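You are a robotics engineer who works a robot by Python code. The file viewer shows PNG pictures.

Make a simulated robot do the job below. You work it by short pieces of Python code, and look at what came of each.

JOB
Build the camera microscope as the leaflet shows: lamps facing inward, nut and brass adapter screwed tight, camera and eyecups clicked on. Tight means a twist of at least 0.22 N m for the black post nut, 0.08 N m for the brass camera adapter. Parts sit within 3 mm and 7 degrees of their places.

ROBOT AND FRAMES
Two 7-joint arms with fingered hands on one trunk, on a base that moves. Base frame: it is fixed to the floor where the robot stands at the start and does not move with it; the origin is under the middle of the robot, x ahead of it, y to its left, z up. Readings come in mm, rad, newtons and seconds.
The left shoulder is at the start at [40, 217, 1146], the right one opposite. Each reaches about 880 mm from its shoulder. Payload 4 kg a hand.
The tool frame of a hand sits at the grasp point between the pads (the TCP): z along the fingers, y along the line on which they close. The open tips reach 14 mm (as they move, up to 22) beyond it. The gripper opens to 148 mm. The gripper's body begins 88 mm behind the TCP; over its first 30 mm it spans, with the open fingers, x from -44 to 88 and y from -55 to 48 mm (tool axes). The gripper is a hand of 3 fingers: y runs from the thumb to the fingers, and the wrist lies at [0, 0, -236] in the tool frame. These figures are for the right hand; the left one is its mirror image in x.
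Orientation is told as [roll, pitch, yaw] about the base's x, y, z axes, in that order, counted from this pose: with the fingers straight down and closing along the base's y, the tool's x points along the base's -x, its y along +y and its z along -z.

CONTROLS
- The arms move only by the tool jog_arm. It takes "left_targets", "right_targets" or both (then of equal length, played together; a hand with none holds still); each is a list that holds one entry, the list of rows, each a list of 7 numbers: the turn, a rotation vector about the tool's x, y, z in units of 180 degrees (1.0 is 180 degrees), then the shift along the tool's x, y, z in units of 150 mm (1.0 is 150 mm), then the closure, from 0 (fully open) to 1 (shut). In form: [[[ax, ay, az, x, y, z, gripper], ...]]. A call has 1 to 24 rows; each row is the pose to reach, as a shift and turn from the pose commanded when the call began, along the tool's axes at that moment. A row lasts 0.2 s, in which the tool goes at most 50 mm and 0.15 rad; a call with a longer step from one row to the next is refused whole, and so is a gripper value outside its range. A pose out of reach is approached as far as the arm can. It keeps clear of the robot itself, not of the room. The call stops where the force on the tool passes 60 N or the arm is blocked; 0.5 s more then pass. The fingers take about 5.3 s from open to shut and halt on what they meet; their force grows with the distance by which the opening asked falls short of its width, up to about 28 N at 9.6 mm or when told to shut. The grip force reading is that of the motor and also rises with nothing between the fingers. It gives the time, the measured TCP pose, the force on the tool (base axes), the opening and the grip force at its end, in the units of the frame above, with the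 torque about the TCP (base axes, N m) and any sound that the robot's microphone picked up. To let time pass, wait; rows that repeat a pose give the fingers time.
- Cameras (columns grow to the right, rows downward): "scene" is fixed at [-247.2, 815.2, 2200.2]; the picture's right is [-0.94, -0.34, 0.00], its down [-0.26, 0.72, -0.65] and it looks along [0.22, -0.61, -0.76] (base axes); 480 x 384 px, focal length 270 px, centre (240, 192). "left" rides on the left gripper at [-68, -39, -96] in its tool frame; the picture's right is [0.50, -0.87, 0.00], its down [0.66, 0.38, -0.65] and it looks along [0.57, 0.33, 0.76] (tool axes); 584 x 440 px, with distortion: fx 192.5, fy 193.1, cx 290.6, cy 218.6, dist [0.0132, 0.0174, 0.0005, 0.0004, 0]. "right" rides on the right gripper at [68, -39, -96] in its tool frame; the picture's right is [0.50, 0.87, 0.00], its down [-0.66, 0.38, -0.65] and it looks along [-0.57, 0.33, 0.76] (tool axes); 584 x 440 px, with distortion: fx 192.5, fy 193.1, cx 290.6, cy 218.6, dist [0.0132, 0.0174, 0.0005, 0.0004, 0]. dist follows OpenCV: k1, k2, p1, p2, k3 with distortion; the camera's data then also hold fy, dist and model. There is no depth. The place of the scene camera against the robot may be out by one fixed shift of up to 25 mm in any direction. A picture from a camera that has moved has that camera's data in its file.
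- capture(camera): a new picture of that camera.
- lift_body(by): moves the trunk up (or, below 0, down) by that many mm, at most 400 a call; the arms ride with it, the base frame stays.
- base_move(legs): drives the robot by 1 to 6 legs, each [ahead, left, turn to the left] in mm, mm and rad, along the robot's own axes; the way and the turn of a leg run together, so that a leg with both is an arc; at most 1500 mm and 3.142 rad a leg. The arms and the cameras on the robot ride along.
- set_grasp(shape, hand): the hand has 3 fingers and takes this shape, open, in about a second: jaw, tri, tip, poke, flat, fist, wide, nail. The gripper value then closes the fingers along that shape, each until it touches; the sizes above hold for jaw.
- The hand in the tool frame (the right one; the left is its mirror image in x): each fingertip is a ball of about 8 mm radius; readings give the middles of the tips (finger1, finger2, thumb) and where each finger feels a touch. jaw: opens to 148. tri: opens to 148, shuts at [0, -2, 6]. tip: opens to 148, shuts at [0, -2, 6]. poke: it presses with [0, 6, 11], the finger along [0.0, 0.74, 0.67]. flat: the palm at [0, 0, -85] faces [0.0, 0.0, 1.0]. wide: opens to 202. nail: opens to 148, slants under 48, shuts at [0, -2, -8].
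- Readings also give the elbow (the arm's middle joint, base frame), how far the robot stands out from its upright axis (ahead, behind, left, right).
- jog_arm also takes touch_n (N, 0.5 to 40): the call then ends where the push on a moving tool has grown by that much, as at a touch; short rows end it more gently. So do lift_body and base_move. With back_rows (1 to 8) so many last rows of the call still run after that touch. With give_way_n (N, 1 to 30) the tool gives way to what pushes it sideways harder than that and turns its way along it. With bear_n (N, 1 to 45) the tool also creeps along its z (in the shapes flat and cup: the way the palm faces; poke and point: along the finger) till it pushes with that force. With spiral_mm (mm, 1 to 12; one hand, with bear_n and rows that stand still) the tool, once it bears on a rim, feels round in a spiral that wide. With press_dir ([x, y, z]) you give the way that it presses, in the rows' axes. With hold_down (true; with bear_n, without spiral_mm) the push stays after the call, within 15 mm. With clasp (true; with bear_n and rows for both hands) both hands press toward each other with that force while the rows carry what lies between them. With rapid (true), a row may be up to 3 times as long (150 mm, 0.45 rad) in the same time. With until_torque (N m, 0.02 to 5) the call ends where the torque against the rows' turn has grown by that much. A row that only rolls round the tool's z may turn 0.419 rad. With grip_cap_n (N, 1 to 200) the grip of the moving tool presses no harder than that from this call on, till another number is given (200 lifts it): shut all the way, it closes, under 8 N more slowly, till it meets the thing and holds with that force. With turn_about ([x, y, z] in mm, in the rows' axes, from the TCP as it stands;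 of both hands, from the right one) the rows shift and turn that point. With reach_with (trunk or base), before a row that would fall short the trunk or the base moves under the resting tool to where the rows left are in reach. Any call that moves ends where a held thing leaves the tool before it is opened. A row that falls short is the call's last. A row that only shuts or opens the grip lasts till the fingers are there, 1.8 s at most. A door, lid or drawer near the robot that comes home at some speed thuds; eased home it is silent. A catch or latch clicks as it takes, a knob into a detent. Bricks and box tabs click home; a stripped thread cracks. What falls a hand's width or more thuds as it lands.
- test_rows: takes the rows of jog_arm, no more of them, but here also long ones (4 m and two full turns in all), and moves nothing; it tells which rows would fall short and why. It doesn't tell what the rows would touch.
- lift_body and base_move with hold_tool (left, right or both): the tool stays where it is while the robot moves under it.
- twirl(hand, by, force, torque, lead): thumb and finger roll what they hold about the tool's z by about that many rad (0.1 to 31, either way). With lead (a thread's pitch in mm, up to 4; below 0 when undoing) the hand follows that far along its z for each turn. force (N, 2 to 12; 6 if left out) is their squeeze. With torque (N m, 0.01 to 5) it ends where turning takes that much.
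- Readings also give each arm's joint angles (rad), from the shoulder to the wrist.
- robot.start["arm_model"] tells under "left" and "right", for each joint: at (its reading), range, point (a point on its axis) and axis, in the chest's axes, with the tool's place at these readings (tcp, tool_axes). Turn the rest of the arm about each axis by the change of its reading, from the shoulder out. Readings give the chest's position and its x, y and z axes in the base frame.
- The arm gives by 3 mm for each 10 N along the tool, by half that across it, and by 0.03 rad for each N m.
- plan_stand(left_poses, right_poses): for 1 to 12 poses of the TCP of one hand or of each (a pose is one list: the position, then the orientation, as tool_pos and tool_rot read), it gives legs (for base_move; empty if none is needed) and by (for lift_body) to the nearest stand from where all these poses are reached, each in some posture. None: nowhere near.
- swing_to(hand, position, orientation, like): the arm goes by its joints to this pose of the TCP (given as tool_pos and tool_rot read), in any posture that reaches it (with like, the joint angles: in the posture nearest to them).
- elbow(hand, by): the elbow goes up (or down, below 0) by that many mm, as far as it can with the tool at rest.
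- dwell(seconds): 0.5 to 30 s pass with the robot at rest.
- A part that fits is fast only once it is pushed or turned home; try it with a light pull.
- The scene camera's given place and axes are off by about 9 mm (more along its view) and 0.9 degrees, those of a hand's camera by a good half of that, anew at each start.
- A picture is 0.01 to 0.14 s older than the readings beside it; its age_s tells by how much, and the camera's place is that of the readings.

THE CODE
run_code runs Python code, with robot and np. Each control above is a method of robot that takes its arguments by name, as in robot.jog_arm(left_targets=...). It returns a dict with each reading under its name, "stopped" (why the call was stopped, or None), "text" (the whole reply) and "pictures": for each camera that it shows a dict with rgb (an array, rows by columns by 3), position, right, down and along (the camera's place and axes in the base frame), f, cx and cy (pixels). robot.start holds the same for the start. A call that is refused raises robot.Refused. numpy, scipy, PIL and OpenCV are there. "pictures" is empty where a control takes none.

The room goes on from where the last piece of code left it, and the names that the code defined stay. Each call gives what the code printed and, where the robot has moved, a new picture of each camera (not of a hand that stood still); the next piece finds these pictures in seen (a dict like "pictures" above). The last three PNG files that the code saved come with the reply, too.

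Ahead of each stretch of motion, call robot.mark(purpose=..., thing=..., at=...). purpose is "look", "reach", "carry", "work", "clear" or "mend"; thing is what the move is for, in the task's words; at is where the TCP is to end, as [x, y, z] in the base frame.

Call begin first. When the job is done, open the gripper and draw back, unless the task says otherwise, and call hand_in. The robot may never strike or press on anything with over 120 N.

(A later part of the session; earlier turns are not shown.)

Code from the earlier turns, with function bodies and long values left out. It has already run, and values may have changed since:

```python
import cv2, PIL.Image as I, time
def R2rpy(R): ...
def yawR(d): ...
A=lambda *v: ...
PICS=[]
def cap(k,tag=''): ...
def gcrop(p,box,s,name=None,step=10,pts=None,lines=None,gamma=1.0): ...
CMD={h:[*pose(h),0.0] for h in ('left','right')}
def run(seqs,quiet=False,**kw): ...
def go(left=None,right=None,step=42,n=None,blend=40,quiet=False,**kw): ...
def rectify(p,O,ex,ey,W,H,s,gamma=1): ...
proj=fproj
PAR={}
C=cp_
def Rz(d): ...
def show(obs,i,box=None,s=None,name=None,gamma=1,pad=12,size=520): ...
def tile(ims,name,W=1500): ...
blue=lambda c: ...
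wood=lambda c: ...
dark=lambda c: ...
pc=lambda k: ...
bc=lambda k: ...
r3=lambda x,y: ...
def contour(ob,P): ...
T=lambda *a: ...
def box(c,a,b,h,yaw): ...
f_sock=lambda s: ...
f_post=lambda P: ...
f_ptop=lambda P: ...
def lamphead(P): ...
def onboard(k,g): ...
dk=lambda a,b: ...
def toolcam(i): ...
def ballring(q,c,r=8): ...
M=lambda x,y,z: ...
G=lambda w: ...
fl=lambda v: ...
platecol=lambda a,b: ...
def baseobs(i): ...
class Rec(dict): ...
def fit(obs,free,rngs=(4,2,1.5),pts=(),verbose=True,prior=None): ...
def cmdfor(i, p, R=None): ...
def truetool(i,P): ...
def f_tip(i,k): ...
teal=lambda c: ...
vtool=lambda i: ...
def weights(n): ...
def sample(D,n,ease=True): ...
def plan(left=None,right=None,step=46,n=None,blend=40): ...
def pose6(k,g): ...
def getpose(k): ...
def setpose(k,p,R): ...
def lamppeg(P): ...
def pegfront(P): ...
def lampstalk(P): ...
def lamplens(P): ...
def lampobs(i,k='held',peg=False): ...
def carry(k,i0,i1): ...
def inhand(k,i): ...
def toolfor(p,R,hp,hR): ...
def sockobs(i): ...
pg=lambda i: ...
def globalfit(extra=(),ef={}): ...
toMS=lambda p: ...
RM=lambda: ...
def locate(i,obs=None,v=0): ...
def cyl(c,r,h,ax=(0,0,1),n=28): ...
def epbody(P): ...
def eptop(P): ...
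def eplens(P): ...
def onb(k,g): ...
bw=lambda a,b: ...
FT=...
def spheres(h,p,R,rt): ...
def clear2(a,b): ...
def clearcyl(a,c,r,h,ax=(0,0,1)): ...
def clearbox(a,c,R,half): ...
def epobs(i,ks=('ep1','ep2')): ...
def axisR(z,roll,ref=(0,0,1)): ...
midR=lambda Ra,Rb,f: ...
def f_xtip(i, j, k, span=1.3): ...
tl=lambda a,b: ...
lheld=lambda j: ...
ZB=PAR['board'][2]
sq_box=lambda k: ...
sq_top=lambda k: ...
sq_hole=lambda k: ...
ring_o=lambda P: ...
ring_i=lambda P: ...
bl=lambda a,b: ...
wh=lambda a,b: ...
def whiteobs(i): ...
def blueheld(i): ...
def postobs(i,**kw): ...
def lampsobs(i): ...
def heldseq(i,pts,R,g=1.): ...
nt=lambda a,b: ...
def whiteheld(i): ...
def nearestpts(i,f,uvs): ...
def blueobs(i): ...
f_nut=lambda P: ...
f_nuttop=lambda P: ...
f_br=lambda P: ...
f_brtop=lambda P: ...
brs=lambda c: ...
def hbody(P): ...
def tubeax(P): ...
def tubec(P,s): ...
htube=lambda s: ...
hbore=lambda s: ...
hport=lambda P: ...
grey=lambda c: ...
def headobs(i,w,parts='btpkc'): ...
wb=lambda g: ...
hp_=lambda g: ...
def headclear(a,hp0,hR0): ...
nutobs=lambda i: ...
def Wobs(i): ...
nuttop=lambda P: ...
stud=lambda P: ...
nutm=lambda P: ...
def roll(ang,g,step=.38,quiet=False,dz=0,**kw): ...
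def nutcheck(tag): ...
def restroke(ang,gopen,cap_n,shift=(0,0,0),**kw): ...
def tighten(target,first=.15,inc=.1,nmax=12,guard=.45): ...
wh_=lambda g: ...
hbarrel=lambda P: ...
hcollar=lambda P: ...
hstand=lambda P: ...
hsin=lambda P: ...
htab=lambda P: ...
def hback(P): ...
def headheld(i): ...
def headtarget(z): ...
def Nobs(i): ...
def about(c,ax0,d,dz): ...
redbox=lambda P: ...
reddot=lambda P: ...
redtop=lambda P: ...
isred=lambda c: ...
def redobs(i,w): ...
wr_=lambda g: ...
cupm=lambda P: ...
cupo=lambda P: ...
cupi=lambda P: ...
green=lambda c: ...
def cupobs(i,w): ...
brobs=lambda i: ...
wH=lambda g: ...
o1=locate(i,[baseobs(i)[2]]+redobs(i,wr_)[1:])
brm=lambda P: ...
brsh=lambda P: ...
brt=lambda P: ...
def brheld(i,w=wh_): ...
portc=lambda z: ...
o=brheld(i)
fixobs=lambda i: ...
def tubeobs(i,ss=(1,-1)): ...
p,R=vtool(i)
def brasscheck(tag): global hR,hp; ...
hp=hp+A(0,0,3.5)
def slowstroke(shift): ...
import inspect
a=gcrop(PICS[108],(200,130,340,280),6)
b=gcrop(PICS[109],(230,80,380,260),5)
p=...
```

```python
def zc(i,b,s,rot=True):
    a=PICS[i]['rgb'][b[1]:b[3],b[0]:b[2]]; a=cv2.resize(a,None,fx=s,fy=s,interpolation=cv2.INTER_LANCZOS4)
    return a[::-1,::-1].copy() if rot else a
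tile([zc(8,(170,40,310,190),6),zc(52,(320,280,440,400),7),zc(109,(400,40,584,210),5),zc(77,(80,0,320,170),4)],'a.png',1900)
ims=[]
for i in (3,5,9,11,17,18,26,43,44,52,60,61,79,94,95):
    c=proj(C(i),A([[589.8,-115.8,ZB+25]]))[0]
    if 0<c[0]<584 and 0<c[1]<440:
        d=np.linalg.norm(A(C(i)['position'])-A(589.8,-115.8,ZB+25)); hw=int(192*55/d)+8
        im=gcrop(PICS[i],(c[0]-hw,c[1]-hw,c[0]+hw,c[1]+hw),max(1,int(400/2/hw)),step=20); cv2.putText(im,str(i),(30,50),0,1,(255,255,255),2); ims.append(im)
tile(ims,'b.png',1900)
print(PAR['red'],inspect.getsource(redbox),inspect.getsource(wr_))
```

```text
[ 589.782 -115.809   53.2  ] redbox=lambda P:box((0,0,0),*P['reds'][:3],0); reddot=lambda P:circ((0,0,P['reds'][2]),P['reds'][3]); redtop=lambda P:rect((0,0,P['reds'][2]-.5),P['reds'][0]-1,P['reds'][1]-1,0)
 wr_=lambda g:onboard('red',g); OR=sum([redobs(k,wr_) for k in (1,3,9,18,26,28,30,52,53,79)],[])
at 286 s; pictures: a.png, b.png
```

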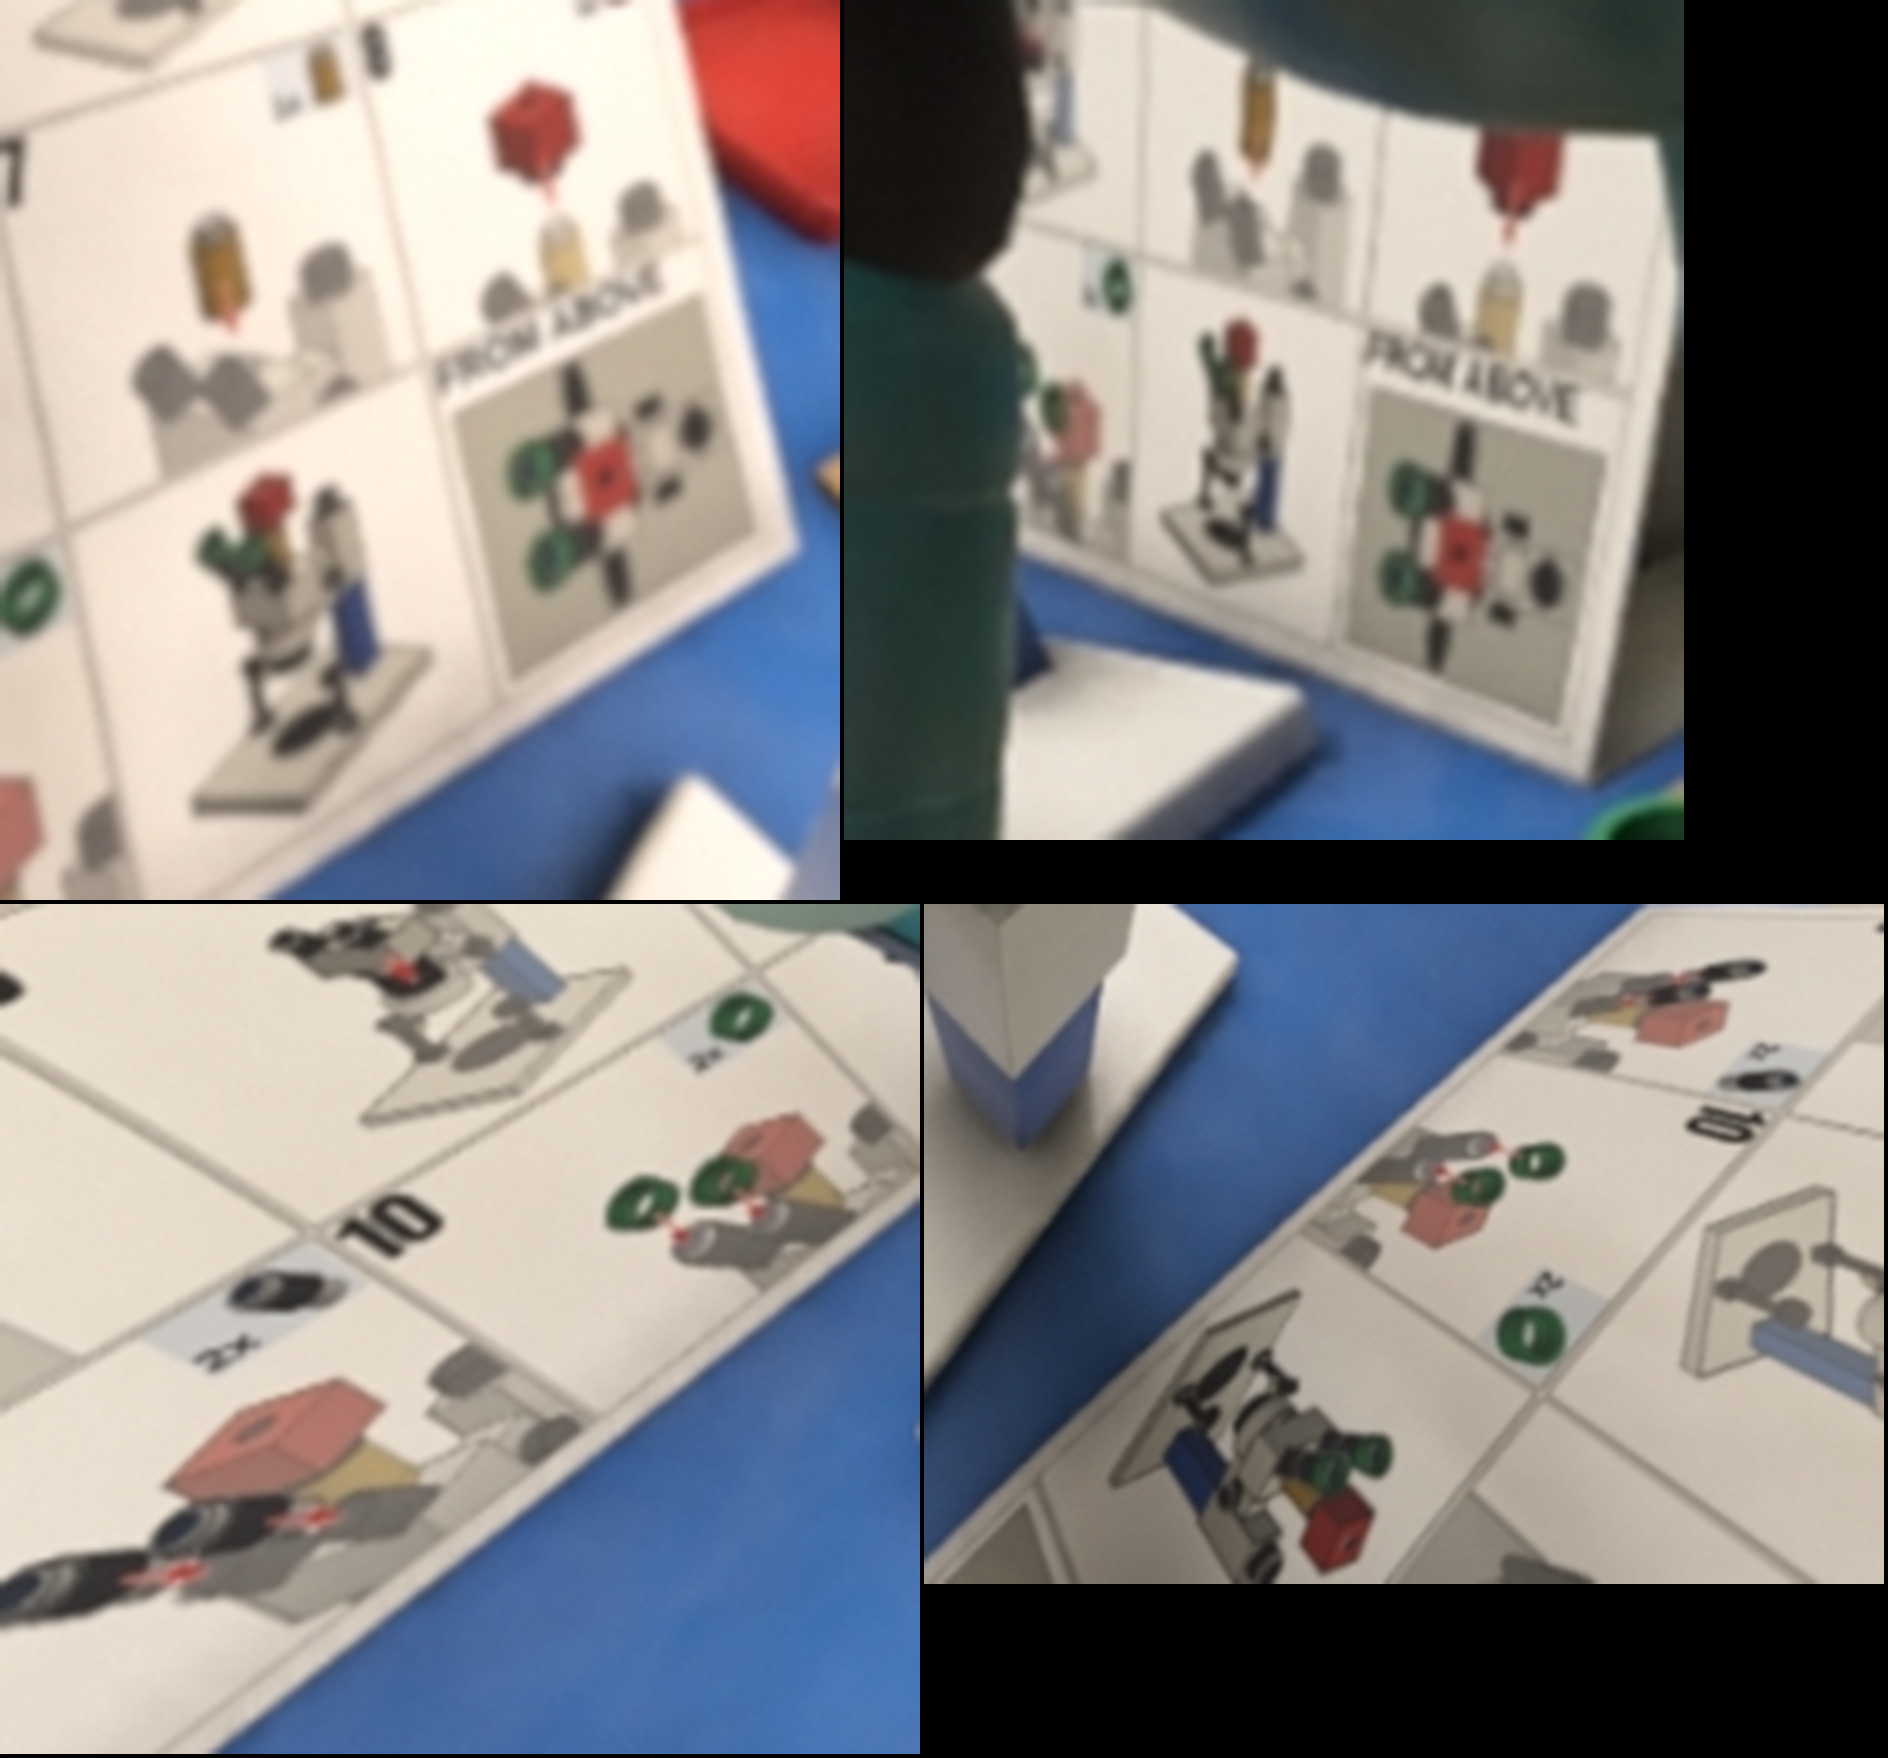

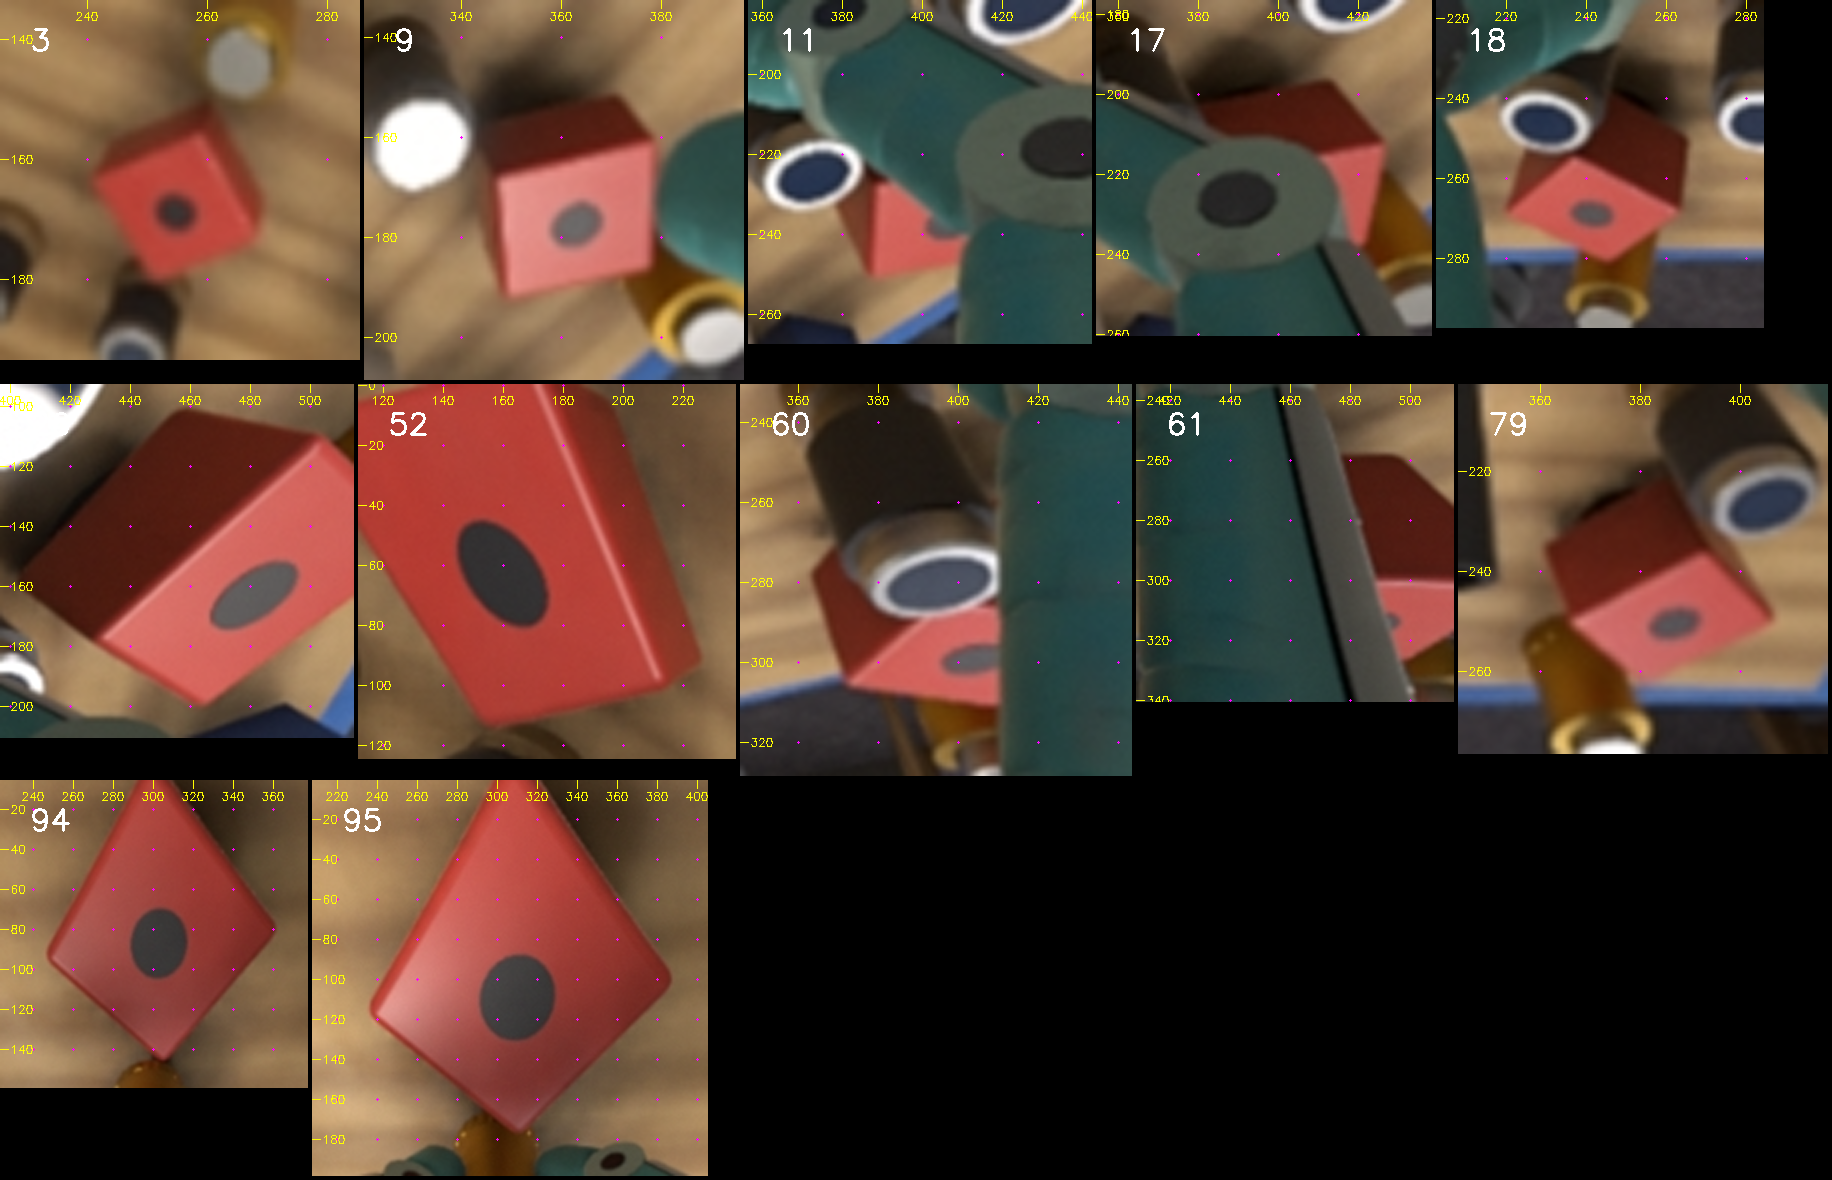

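```python
ims=[]
R_=Rz(PAR['red'][2]); c0=A(*PAR['red'][:2],ZB+45.7)
for i in (94,95,52,9,3,26):
    im=rectify(C(i),c0-R_[:,0]*32+R_[:,1]*32,R_[:,0],-R_[:,1],64,64,6)
    for k in (-24,-22,22,24):
        cv2.line(im,(int((32+k)*6),150),(int((32+k)*6),230),(0,255,0),1); cv2.line(im,(150,int((32+k)*6)),(230,int((32+k)*6)),(0,255,0),1)
    ims.append(im)
tile(ims,'a.png',1200)
# panel corners (from the rotated crops)
def unrot(pt,b,s,off=(0,0)):
    W=(b[2]-b[0])*s;H=(b[3]-b[1])*s
    return (b[0]+(W-(pt[0]-off[0]))/s-.5,b[1]+(H-(pt[1]-off[1]))/s-.5)
q8=[unrot(p,(170,40,310,190),6) for p in ((452,408),(703,290),(757,533),(513,683))]
q52=[unrot(p,(320,280,440,400),7,(844,0)) for p in ((1371,381),(1609,457),(1560,730),(1342,640))]
out=[]
for i,q in ((8,q8),(52,q52)):
    Hm=cv2.getPerspectiveTransform(np.float32([(50,50),(650,50),(650,650),(50,650)]),np.float32(q))
    out.append(cv2.warpPerspective(PICS[i]['rgb'],Hm,(700,700),flags=cv2.INTER_CUBIC|cv2.WARP_INVERSE_MAP))
tile(out,'b.png',1500); print(PAR['reds'])
```

```text
[46.94  43.981 45.701  7.991]
at 286 s; pictures: a.png, b.png
```

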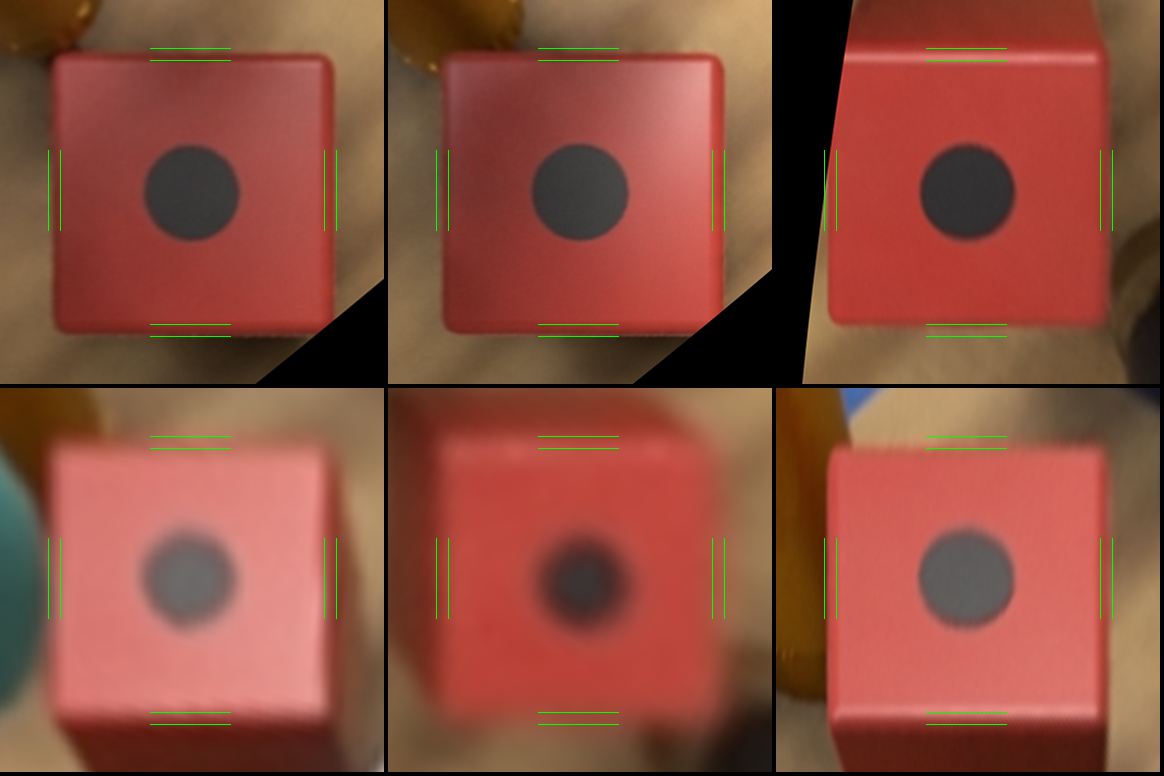

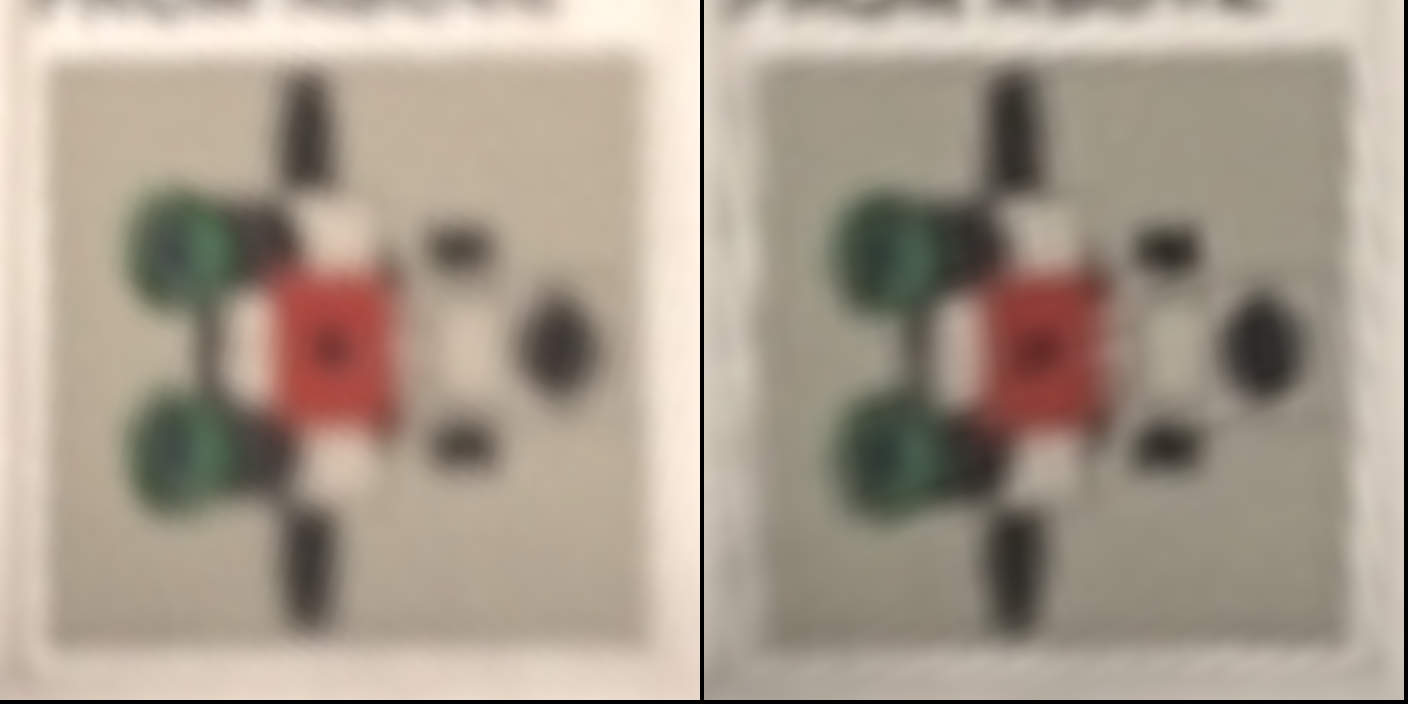

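```python
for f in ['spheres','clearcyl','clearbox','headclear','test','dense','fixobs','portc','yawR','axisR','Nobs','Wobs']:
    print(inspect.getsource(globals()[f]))
PAR['reds']=A(46.2,46.2,45.7,8.)
rc=A(*PAR['red'][:2],ZB+37)
for yw in (53.2,143.2,233.2):
    for tr in (42,45):
        a=spheres('right',rc,yawR(yw),tr)
        print(yw,tr,[round(clearcyl(a,A(*PAR[k][:2],ZB),15.5,58,A(0,0,1)),1) for k in ('ep1','ep2')])
i=109; o1=locate(i,baseobs(i)+sockobs(i)+tubeobs(i,(1,))); p,R=vtool(i); setpose('held',p+R@hp,np.eye(3))
o=brheld(i); fit(o,{'held':[1.5,1.5,3,0,0,0]},rngs=(4,3,2,1.5),verbose=1); print('brass rel. head top',(getpose('held')[0]-portc(99))@RM(),getpose('held')[0])
show(o+o1,i,(180,0,420,270),4,'a.png')
```

```text
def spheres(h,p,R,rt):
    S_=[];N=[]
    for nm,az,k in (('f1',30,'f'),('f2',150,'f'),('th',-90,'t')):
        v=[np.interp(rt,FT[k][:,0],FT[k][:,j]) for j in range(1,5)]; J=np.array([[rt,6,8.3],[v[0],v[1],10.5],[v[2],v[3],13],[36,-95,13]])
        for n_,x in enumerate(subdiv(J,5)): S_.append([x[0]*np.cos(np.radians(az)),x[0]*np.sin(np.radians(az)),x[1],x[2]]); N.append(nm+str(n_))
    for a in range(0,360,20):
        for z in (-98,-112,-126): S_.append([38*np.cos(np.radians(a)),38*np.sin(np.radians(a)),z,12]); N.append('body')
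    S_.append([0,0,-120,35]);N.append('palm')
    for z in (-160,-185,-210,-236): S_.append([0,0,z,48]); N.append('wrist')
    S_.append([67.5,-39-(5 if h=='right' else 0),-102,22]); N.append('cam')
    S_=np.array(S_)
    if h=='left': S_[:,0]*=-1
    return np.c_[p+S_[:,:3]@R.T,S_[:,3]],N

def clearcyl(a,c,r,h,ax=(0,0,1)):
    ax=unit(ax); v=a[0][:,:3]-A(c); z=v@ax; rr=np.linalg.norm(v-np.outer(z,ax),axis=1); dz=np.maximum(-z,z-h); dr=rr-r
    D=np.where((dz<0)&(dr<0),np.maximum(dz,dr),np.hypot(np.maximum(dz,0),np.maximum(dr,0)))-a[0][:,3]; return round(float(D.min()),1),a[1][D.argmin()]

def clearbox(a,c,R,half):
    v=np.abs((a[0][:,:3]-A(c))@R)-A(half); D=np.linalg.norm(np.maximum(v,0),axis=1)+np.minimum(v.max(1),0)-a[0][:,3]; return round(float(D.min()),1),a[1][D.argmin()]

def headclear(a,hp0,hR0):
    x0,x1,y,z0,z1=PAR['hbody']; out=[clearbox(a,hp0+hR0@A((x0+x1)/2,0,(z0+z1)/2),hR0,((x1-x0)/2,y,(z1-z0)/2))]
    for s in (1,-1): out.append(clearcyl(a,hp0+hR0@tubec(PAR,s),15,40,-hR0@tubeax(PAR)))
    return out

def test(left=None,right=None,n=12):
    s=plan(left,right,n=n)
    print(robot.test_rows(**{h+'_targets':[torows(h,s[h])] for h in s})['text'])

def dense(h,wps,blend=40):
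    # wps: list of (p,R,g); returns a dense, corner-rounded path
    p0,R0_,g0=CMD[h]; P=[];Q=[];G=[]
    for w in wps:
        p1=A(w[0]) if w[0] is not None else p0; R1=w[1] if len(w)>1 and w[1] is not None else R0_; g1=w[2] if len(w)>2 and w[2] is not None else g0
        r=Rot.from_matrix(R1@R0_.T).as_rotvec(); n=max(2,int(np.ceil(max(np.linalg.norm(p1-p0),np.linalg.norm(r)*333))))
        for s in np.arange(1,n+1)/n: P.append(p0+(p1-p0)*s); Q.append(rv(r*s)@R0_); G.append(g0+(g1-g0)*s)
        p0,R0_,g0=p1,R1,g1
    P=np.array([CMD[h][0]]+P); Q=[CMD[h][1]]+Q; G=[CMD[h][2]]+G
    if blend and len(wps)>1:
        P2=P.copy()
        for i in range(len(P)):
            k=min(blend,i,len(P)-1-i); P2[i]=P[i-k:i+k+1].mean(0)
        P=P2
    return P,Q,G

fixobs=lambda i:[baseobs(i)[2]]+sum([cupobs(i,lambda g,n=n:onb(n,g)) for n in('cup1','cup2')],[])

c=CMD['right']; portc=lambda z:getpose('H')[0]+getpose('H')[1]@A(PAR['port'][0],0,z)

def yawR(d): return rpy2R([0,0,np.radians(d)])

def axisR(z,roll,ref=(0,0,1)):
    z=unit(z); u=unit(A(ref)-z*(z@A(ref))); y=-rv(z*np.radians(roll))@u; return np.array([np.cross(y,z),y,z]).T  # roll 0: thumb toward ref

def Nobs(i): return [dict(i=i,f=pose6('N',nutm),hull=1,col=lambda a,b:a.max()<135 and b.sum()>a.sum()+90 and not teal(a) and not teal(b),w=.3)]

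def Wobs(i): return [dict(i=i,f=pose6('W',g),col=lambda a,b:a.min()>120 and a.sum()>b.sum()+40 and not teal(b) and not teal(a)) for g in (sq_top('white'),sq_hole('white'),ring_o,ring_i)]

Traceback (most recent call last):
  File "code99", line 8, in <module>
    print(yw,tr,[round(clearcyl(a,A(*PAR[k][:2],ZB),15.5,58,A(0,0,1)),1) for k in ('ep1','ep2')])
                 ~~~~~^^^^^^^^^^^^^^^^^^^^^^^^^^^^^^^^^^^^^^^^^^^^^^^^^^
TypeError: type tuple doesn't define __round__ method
at 286 s; pictures: none, as the robot has not moved
```

```python
for yw in (53.2,143.2,233.2):
    for tr in (42,45):
        a=spheres('right',rc,yawR(yw),tr)
        print(yw,tr,[clearcyl(a,A(*PAR[k][:2],ZB),15.5,58) for k in ('ep1','ep2')])
i=109; o1=locate(i,baseobs(i)+sockobs(i)+tubeobs(i,(1,))); p,R=vtool(i); setpose('held',p+R@hp,np.eye(3))
o=brheld(i); fit(o,{'held':[1.5,1.5,3,0,0,0]},rngs=(4,3,2,1.5),verbose=1); print('brass rel. head top',(getpose('held')[0]-portc(99))@RM(),getpose('held')[0])
show(o+o1,i,(180,0,420,270),4,'a.png'); print(FT)
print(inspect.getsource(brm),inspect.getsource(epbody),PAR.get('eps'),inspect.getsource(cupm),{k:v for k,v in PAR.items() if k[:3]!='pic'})
```

```text
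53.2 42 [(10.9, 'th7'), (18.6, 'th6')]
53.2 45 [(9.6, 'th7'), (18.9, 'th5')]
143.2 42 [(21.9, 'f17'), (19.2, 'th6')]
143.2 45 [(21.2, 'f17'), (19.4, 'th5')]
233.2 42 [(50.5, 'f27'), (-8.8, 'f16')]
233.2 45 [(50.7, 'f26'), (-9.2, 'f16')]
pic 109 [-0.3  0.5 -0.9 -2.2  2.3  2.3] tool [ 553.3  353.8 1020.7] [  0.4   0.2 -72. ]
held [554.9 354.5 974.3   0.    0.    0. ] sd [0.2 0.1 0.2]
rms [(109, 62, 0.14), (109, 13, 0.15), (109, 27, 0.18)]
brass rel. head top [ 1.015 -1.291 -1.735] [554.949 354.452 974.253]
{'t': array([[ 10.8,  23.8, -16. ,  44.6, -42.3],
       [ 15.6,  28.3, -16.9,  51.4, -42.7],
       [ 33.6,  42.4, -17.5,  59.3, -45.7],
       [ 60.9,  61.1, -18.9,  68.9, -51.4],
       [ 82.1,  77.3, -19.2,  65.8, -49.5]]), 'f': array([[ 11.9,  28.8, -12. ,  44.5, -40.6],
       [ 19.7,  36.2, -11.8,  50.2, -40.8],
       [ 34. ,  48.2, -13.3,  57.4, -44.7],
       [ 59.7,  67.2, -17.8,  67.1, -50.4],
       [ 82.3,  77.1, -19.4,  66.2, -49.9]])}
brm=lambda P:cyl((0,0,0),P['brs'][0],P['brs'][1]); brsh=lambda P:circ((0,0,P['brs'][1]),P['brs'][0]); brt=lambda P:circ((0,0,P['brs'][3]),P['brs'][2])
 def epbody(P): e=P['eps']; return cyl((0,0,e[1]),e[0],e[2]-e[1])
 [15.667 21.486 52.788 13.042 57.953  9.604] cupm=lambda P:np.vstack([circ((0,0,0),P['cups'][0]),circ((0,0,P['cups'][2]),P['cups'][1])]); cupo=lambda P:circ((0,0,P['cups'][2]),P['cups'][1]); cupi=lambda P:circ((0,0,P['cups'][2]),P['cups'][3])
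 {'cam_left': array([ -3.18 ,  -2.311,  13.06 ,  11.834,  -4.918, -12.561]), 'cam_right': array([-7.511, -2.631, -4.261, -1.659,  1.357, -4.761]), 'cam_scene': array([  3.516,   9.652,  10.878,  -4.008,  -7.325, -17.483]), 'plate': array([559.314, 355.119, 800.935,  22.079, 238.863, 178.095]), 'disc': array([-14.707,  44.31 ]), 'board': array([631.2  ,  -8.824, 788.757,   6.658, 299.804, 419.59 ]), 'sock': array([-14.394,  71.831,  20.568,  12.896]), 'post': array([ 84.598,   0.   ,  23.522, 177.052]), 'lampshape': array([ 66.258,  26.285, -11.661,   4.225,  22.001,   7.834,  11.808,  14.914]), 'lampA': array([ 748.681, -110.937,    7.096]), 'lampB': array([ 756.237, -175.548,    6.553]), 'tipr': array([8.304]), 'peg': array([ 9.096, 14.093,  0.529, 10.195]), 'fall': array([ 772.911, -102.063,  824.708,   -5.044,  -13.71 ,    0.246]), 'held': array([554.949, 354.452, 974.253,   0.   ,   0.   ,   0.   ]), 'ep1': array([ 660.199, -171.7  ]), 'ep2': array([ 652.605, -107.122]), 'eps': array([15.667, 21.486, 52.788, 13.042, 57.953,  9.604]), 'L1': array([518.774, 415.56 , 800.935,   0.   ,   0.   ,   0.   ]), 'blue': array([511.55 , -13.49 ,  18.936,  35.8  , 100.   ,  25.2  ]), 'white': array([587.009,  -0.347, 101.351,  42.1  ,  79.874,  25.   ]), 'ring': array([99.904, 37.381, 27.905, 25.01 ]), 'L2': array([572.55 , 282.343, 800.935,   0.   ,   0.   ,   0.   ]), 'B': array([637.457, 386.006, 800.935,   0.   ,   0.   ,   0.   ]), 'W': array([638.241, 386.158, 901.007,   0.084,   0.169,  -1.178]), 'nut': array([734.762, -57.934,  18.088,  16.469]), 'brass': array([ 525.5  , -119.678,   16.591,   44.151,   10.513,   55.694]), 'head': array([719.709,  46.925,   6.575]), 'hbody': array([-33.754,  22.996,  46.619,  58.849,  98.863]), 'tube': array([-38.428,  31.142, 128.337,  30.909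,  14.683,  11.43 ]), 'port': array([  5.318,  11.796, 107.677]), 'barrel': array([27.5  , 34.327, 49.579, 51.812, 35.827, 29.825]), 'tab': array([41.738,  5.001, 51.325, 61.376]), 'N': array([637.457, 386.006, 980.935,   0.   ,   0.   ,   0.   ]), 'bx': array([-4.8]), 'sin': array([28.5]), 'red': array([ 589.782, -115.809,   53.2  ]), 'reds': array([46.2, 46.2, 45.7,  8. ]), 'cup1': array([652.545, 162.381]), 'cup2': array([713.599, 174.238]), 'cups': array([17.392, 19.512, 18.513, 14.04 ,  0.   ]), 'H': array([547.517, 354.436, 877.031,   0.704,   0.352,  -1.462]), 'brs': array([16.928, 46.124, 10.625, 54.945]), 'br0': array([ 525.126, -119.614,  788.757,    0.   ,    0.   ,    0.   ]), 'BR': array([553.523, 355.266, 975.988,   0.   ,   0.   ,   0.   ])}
at 286 s; pictures: a.png
```

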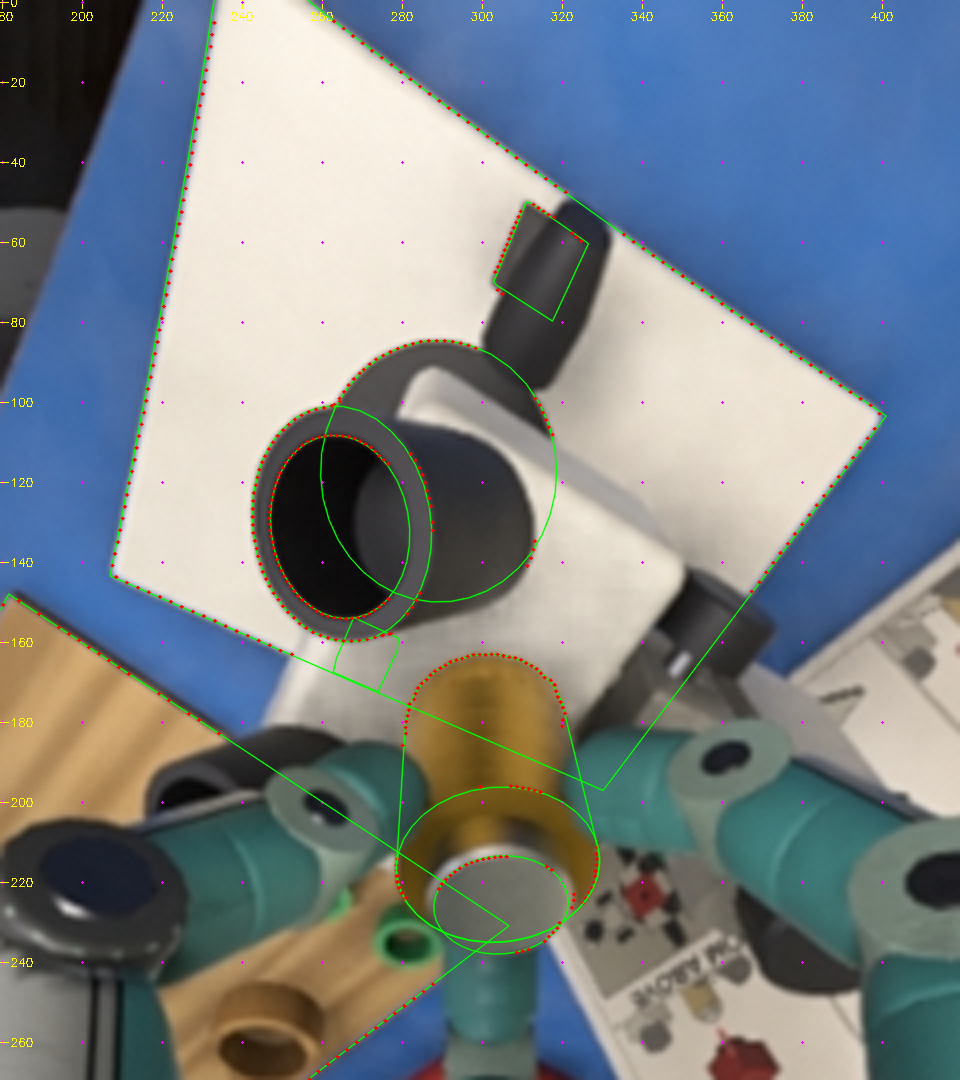

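```python
setpose('BR',*getpose('held'))
c=CMD['right']; robot.mark(purpose='clear',thing='brass camera adapter',at=fl(c[0]+A(0,0,50)))
r=run({'right':[(c[0],c[1],G(43))]},quiet=True); print(r['right_grip_width'],r.get('right_touch'),r['right_torque'])
pre=rc+A(0,-2,30)
robot.mark(purpose='reach',thing='red camera',at=fl(rc))
c=CMD['right']; gR=yawR(143.2)
r=go(right=[(c[0]+A(0,0,60),c[1],G(48)),(A(570,170,1070),midR(c[1],gR,.4),G(60)),(pre+A(0,0,70),gR,G(72)),(pre,gR,G(72))])
b=cap('right','above red'); a=cap('left','adapter done')
```

```text
43.2 None [0.04, 0.0, 0.02]
t 293.9 stopped: None
right [590.0, -116.9, 855.1] [ -0.1  -0.1 143.3] F [0.5, -0.7, -0.8] T [0.03, 0.0, 0.05] w 71.0 gf 0.1 [[37.5, 22.9, 5.9], [-37.9, 21.7, 5.6], [-0.2, -44.4, 5.9]]
   right joints allow a turn about the tool's z of : [3.316, -2.443]
pic 110 right above red
pic 111 left adapter done
at 294 s; pictures: scene, right
```

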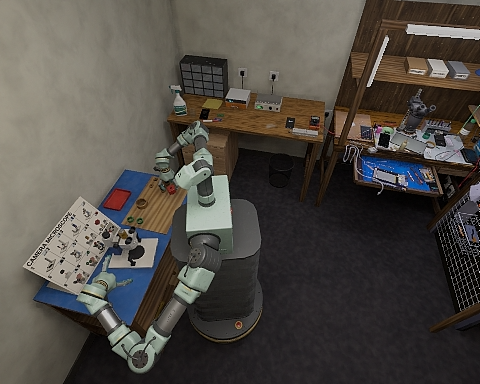

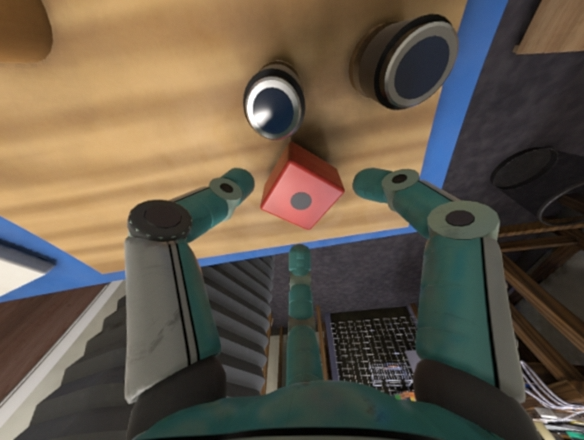

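```python
i=110
redbox=lambda P:box((0,0,P['redn'][0]),P['reds'][0],P['reds'][1],P['reds'][2]-P['redn'][0],0)
PAR['redn']=A(9.,15.)
o=redobs(i,wr_)+epobs(i)+[baseobs(i)[2]]; locate(i,o,1)
fit(o,{'redn':[3,0]})
tile([show(o,i,(230,0,470,250),4),gcrop(PICS[111],(220,150,340,270),6)],'a.png',1800)
print('red in tool',vtool(i)[1].T@(rc-vtool(i)[0]))
```

```text
pic110 [-0.4  0.2 -0.5  0.5 -0.6  0.4] sd [0.1 0.1 0.1 0.8 0.5 0.6]
rms [(110, 65, 0.16), (110, 41, 0.14), (110, 9, 0.82), (110, 72, 0.45), (110, 13, 0.74), (110, 152, 0.07)]
pic 110 [-0.4  0.2 -0.5  0.5 -0.6  0.4] tool [ 591.3 -116.   854.8] [  0.   -0.3 143.3]
redn [ 8.7 15. ] sd [0.6]
rms [(110, 64, 0.14), (110, 41, 0.13), (110, 43, 0.46), (110, 72, 0.42), (110, 17, 0.76), (110, 153, 0.07)]
red in tool [-1.159  0.729 29.   ]
at 294 s; pictures: a.png
```

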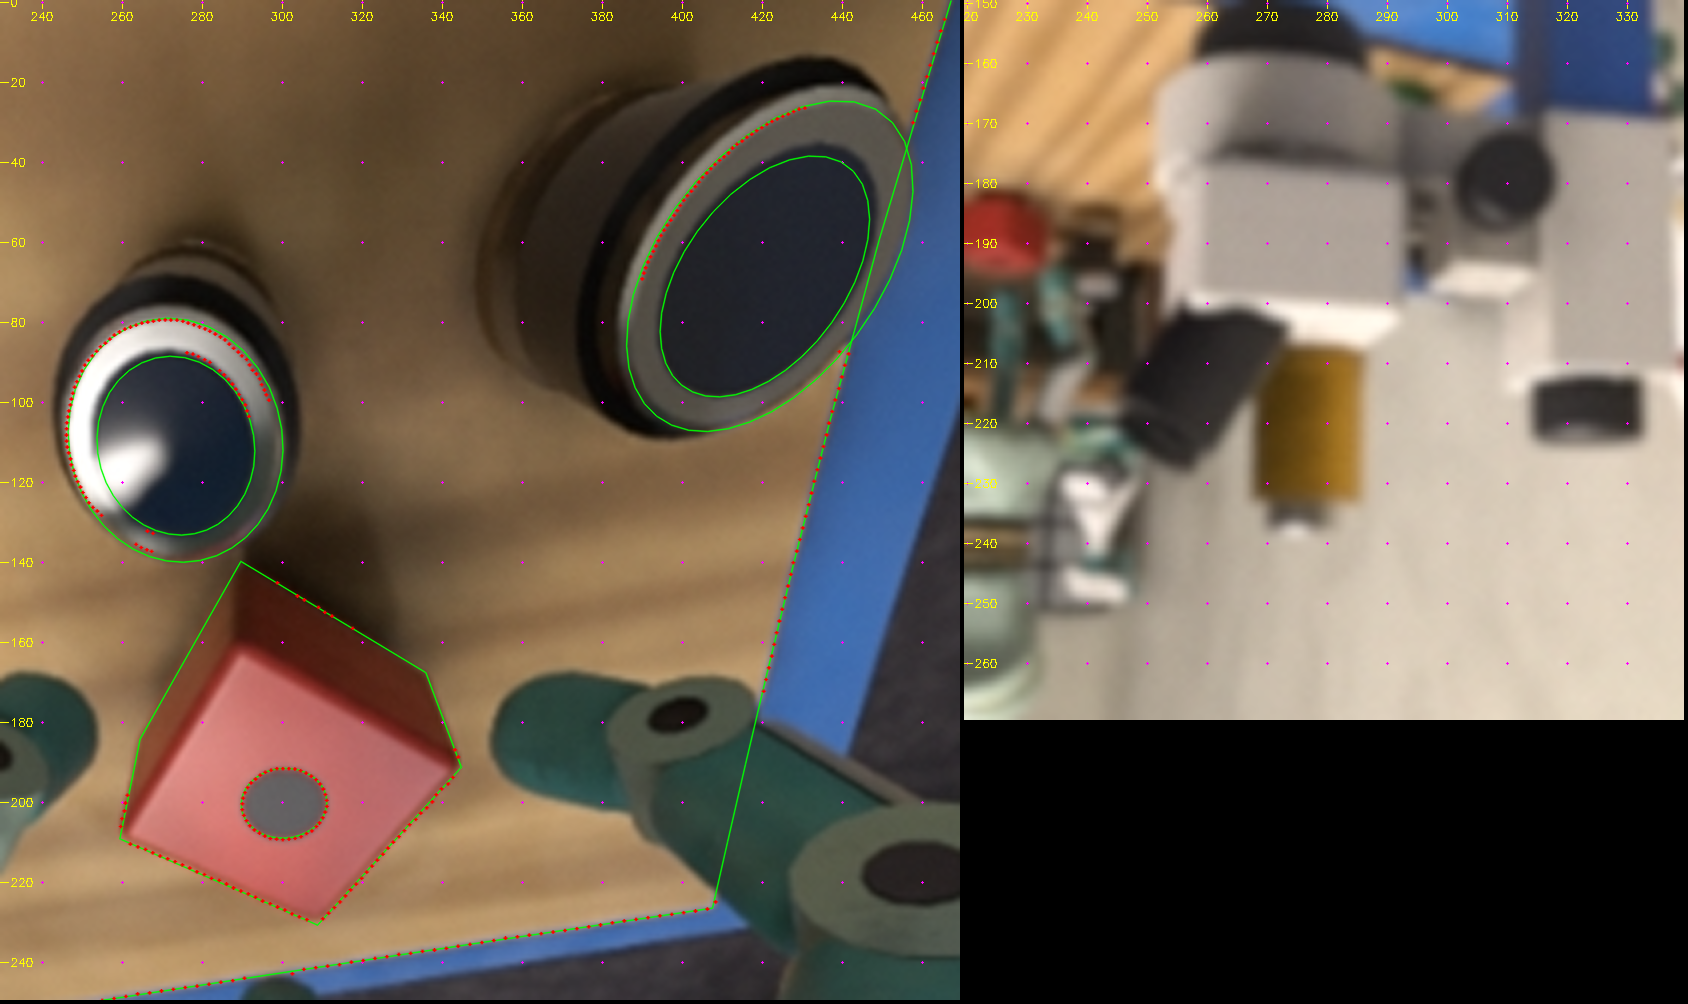

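```python
p,R=cmdfor(110,rc-gR@A(0,1.5,0),gR)
r=go(right=[(p,R,G(68))],quiet=True)
r=run({'right':[(p,R,1.)]},grip_cap_n=12); print(r.get('right_touch'))
b=cap('right','red gripped'); i=b['i']
o1=locate(i,epobs(i)+[baseobs(i)[2]])
setpose('held',A(*PAR['red'][:2],ZB),Rz(53.2)); o=redobs(i,wh_); fit(o,{'held':[4,4,2,2,2,4]},rngs=(6,4,2,1.5)); hp,hR=inhand('held',i)
show(o+o1,i,(180,0,470,290),3,'a.png')
```

```text
t 296.4 stopped: None
right [590.8, -116.8, 825.7] [ -0.2   0.5 143.4] F [-0.2, -0.4, -0.1] T [-0.03, -0.02, -0.02] w 48.7 gf 12.3 [[28.9, 16.3, 4.5], [-29.8, 16.0, 4.6], [-0.6, -25.7, 4.9]]
   left_mean force : [0.12, -0.03, 0.1]
   right_mean force : [0.13, -0.06, -0.05]
   right_touch : [[22.6, 15.6, 4.8], [-25.4, 15.8, 4.8], [-0.3, -21.1, 4.6]]
   right joints allow a turn about the tool's z of : [3.316, -2.618]
[[22.6, 15.6, 4.8], [-25.4, 15.8, 4.8], [-0.3, -21.1, 4.6]]
pic 112 right red gripped
pic 112 [-0.7  0.9 -0.5 -0.5  1.5 -1. ] tool [ 590.8 -114.8  825.9] [ -0.1   0.3 143.3]
held [ 587.7 -117.1  788.    -0.2   -0.1   -0.5] sd [0.4 0.2 0.3 0.3 0.4 0.4]
rms [(112, 62, 0.18), (112, 45, 0.15)]
held world [ 587.652 -117.128  787.979] [-0.23  -0.089 52.677] axis [-0.004  0.001  1.   ] in tool [-1.351  3.829 37.884] [ 0.001  0.    -1.   ]
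at 296 s; pictures: scene, right, a.png
```

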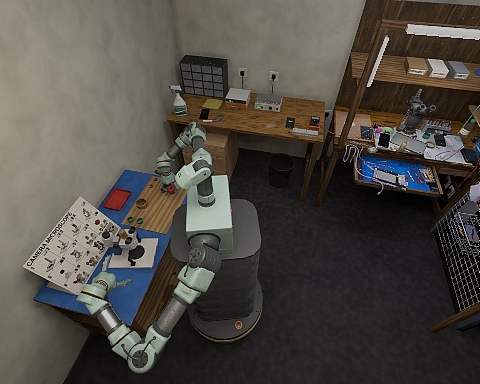

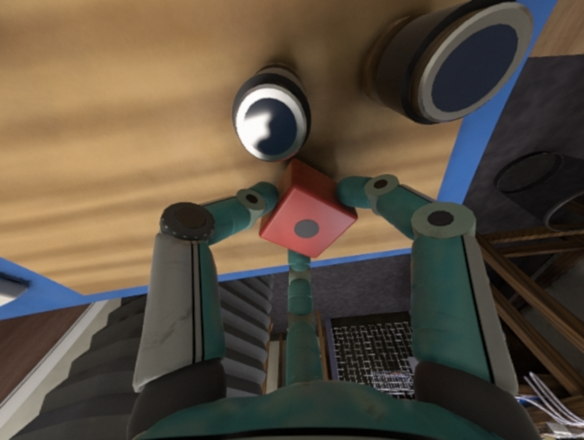

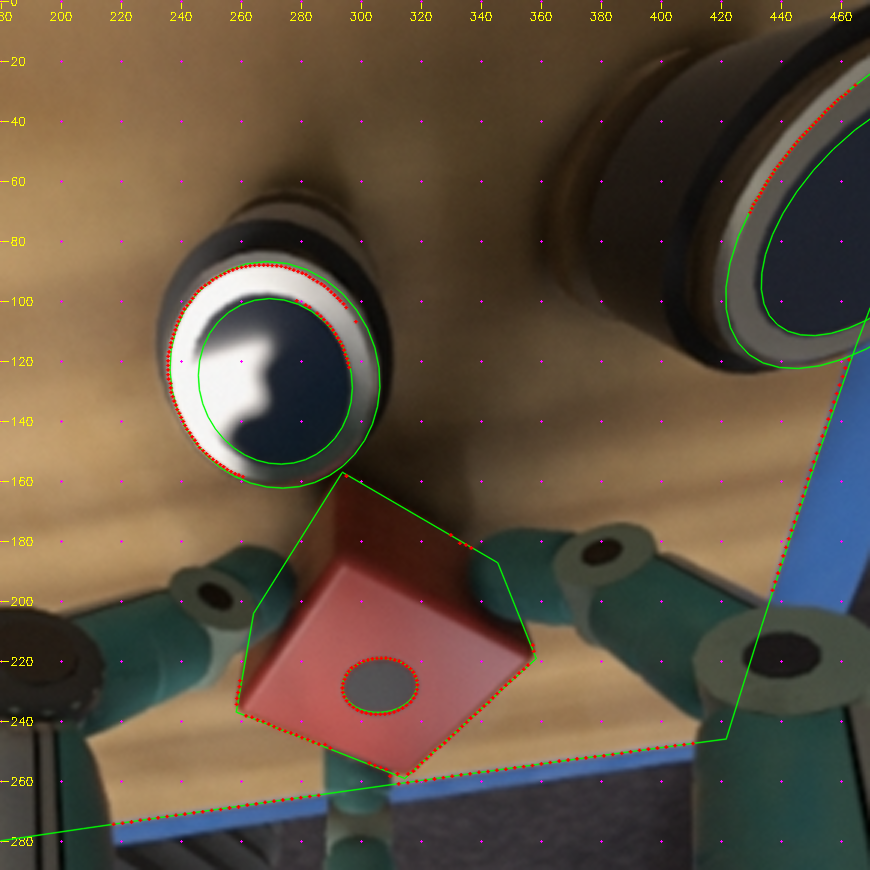

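```python
BRp=getpose('BR')[0]; Rred=Rz(111.)
tp,tR=toolfor(BRp+A(0,0,55+7),Rred,hp,hR); tR=yawR(np.degrees(R2rpy(tR)[2])); tp=tp+A(-.3,-1.3,0); print(tp,np.degrees(R2rpy(tR)))
robot.mark(purpose='carry',thing='red camera',at=fl(tp-A(0,0,16)))
c=CMD['right']
r=go(right=[(c[0]+A(0,0,90),c[1],1.),(A(565,190,1105),midR(c[1],tR,.7),1.),(tp+A(0,0,35),tR,1.),(tp,tR,1.)],blend=30)
def redcheck(tag):
    global hp,hR
    a=cap('left',tag); b=cap('right',tag); i=b['i']; j=a['i']; PAR['pic%d'%j]=PAR['pic96'].copy()
    o1=locate(i,baseobs(i)+sockobs(i)+Nobs(i)+brheld(i,lambda g:pose6('BR',g))[:1]); p,R=vtool(i); setpose('held',p+R@hp,R@hR)
    o=redobs(i,wh_); fit(o,{'held':[2,2,2,1.5,1.5,3]},rngs=(4,3,2,1.5),verbose=0); hp,hR=inhand('held',i); print('red rel. adapter shoulder',(getpose('held')[0]-BRp-A(0,0,46.1))@RM())
    oj=baseobs(j)[1:]+sockobs(j)+Nobs(j)+blueobs(j)+brheld(j,lambda g:pose6('BR',g))[:1]
    fit(oj,{'pic%d'%j:[1,1,1,2,2,2]},prior={'pic%d'%j:PAR['pic96']},verbose=0)
    tile([show(o+o1,i,(200,60,400,280),4),show(oj+redobs(j,wh_)[:1],j,(240,195,310,280),9),gcrop(PICS[j],(240,195,310,280),9)],'a.png',W=2200); return i
i=redcheck('red over boss')
```

```text
[ 554.458  357.204 1074.138] [   0.       0.    -158.356]
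t 301.4 stopped: None
right [555.5, 356.6, 1074.0] [  -0.1    0.3 -158.5] F [-0.5, 0.7, -0.9] T [0.0, -0.01, 0.0] w 48.4 gf 12.2 [[28.9, 16.3, 4.5], [-29.8, 16.0, 4.6], [-0.6, -25.7, 4.9]]
   right_touch : [[23.5, 16.0, 5.2], [-25.2, 16.7, 5.4], [1.2, -21.1, 5.1]]
   right joints allow a turn about the tool's z of : [4.189, -2.269]
pic 113 left red over boss
pic 114 right red over boss
pic 114 [ 1.1  0.4 -0.6  0.6 -0.3  0.7] tool [ 555.5  357.7 1073.5] [  -0.1    0.2 -158.5]
held world [ 555.522  354.122 1035.991] [  0.185  -0.59  111.523] axis [ 0.007 -0.008  1.   ] in tool [-1.395  3.433 37.537] [ 0.006  0.009 -1.   ]
red rel. adapter shoulder [ 0.407 -0.521 15.637]
at 301 s; pictures: scene, right
```

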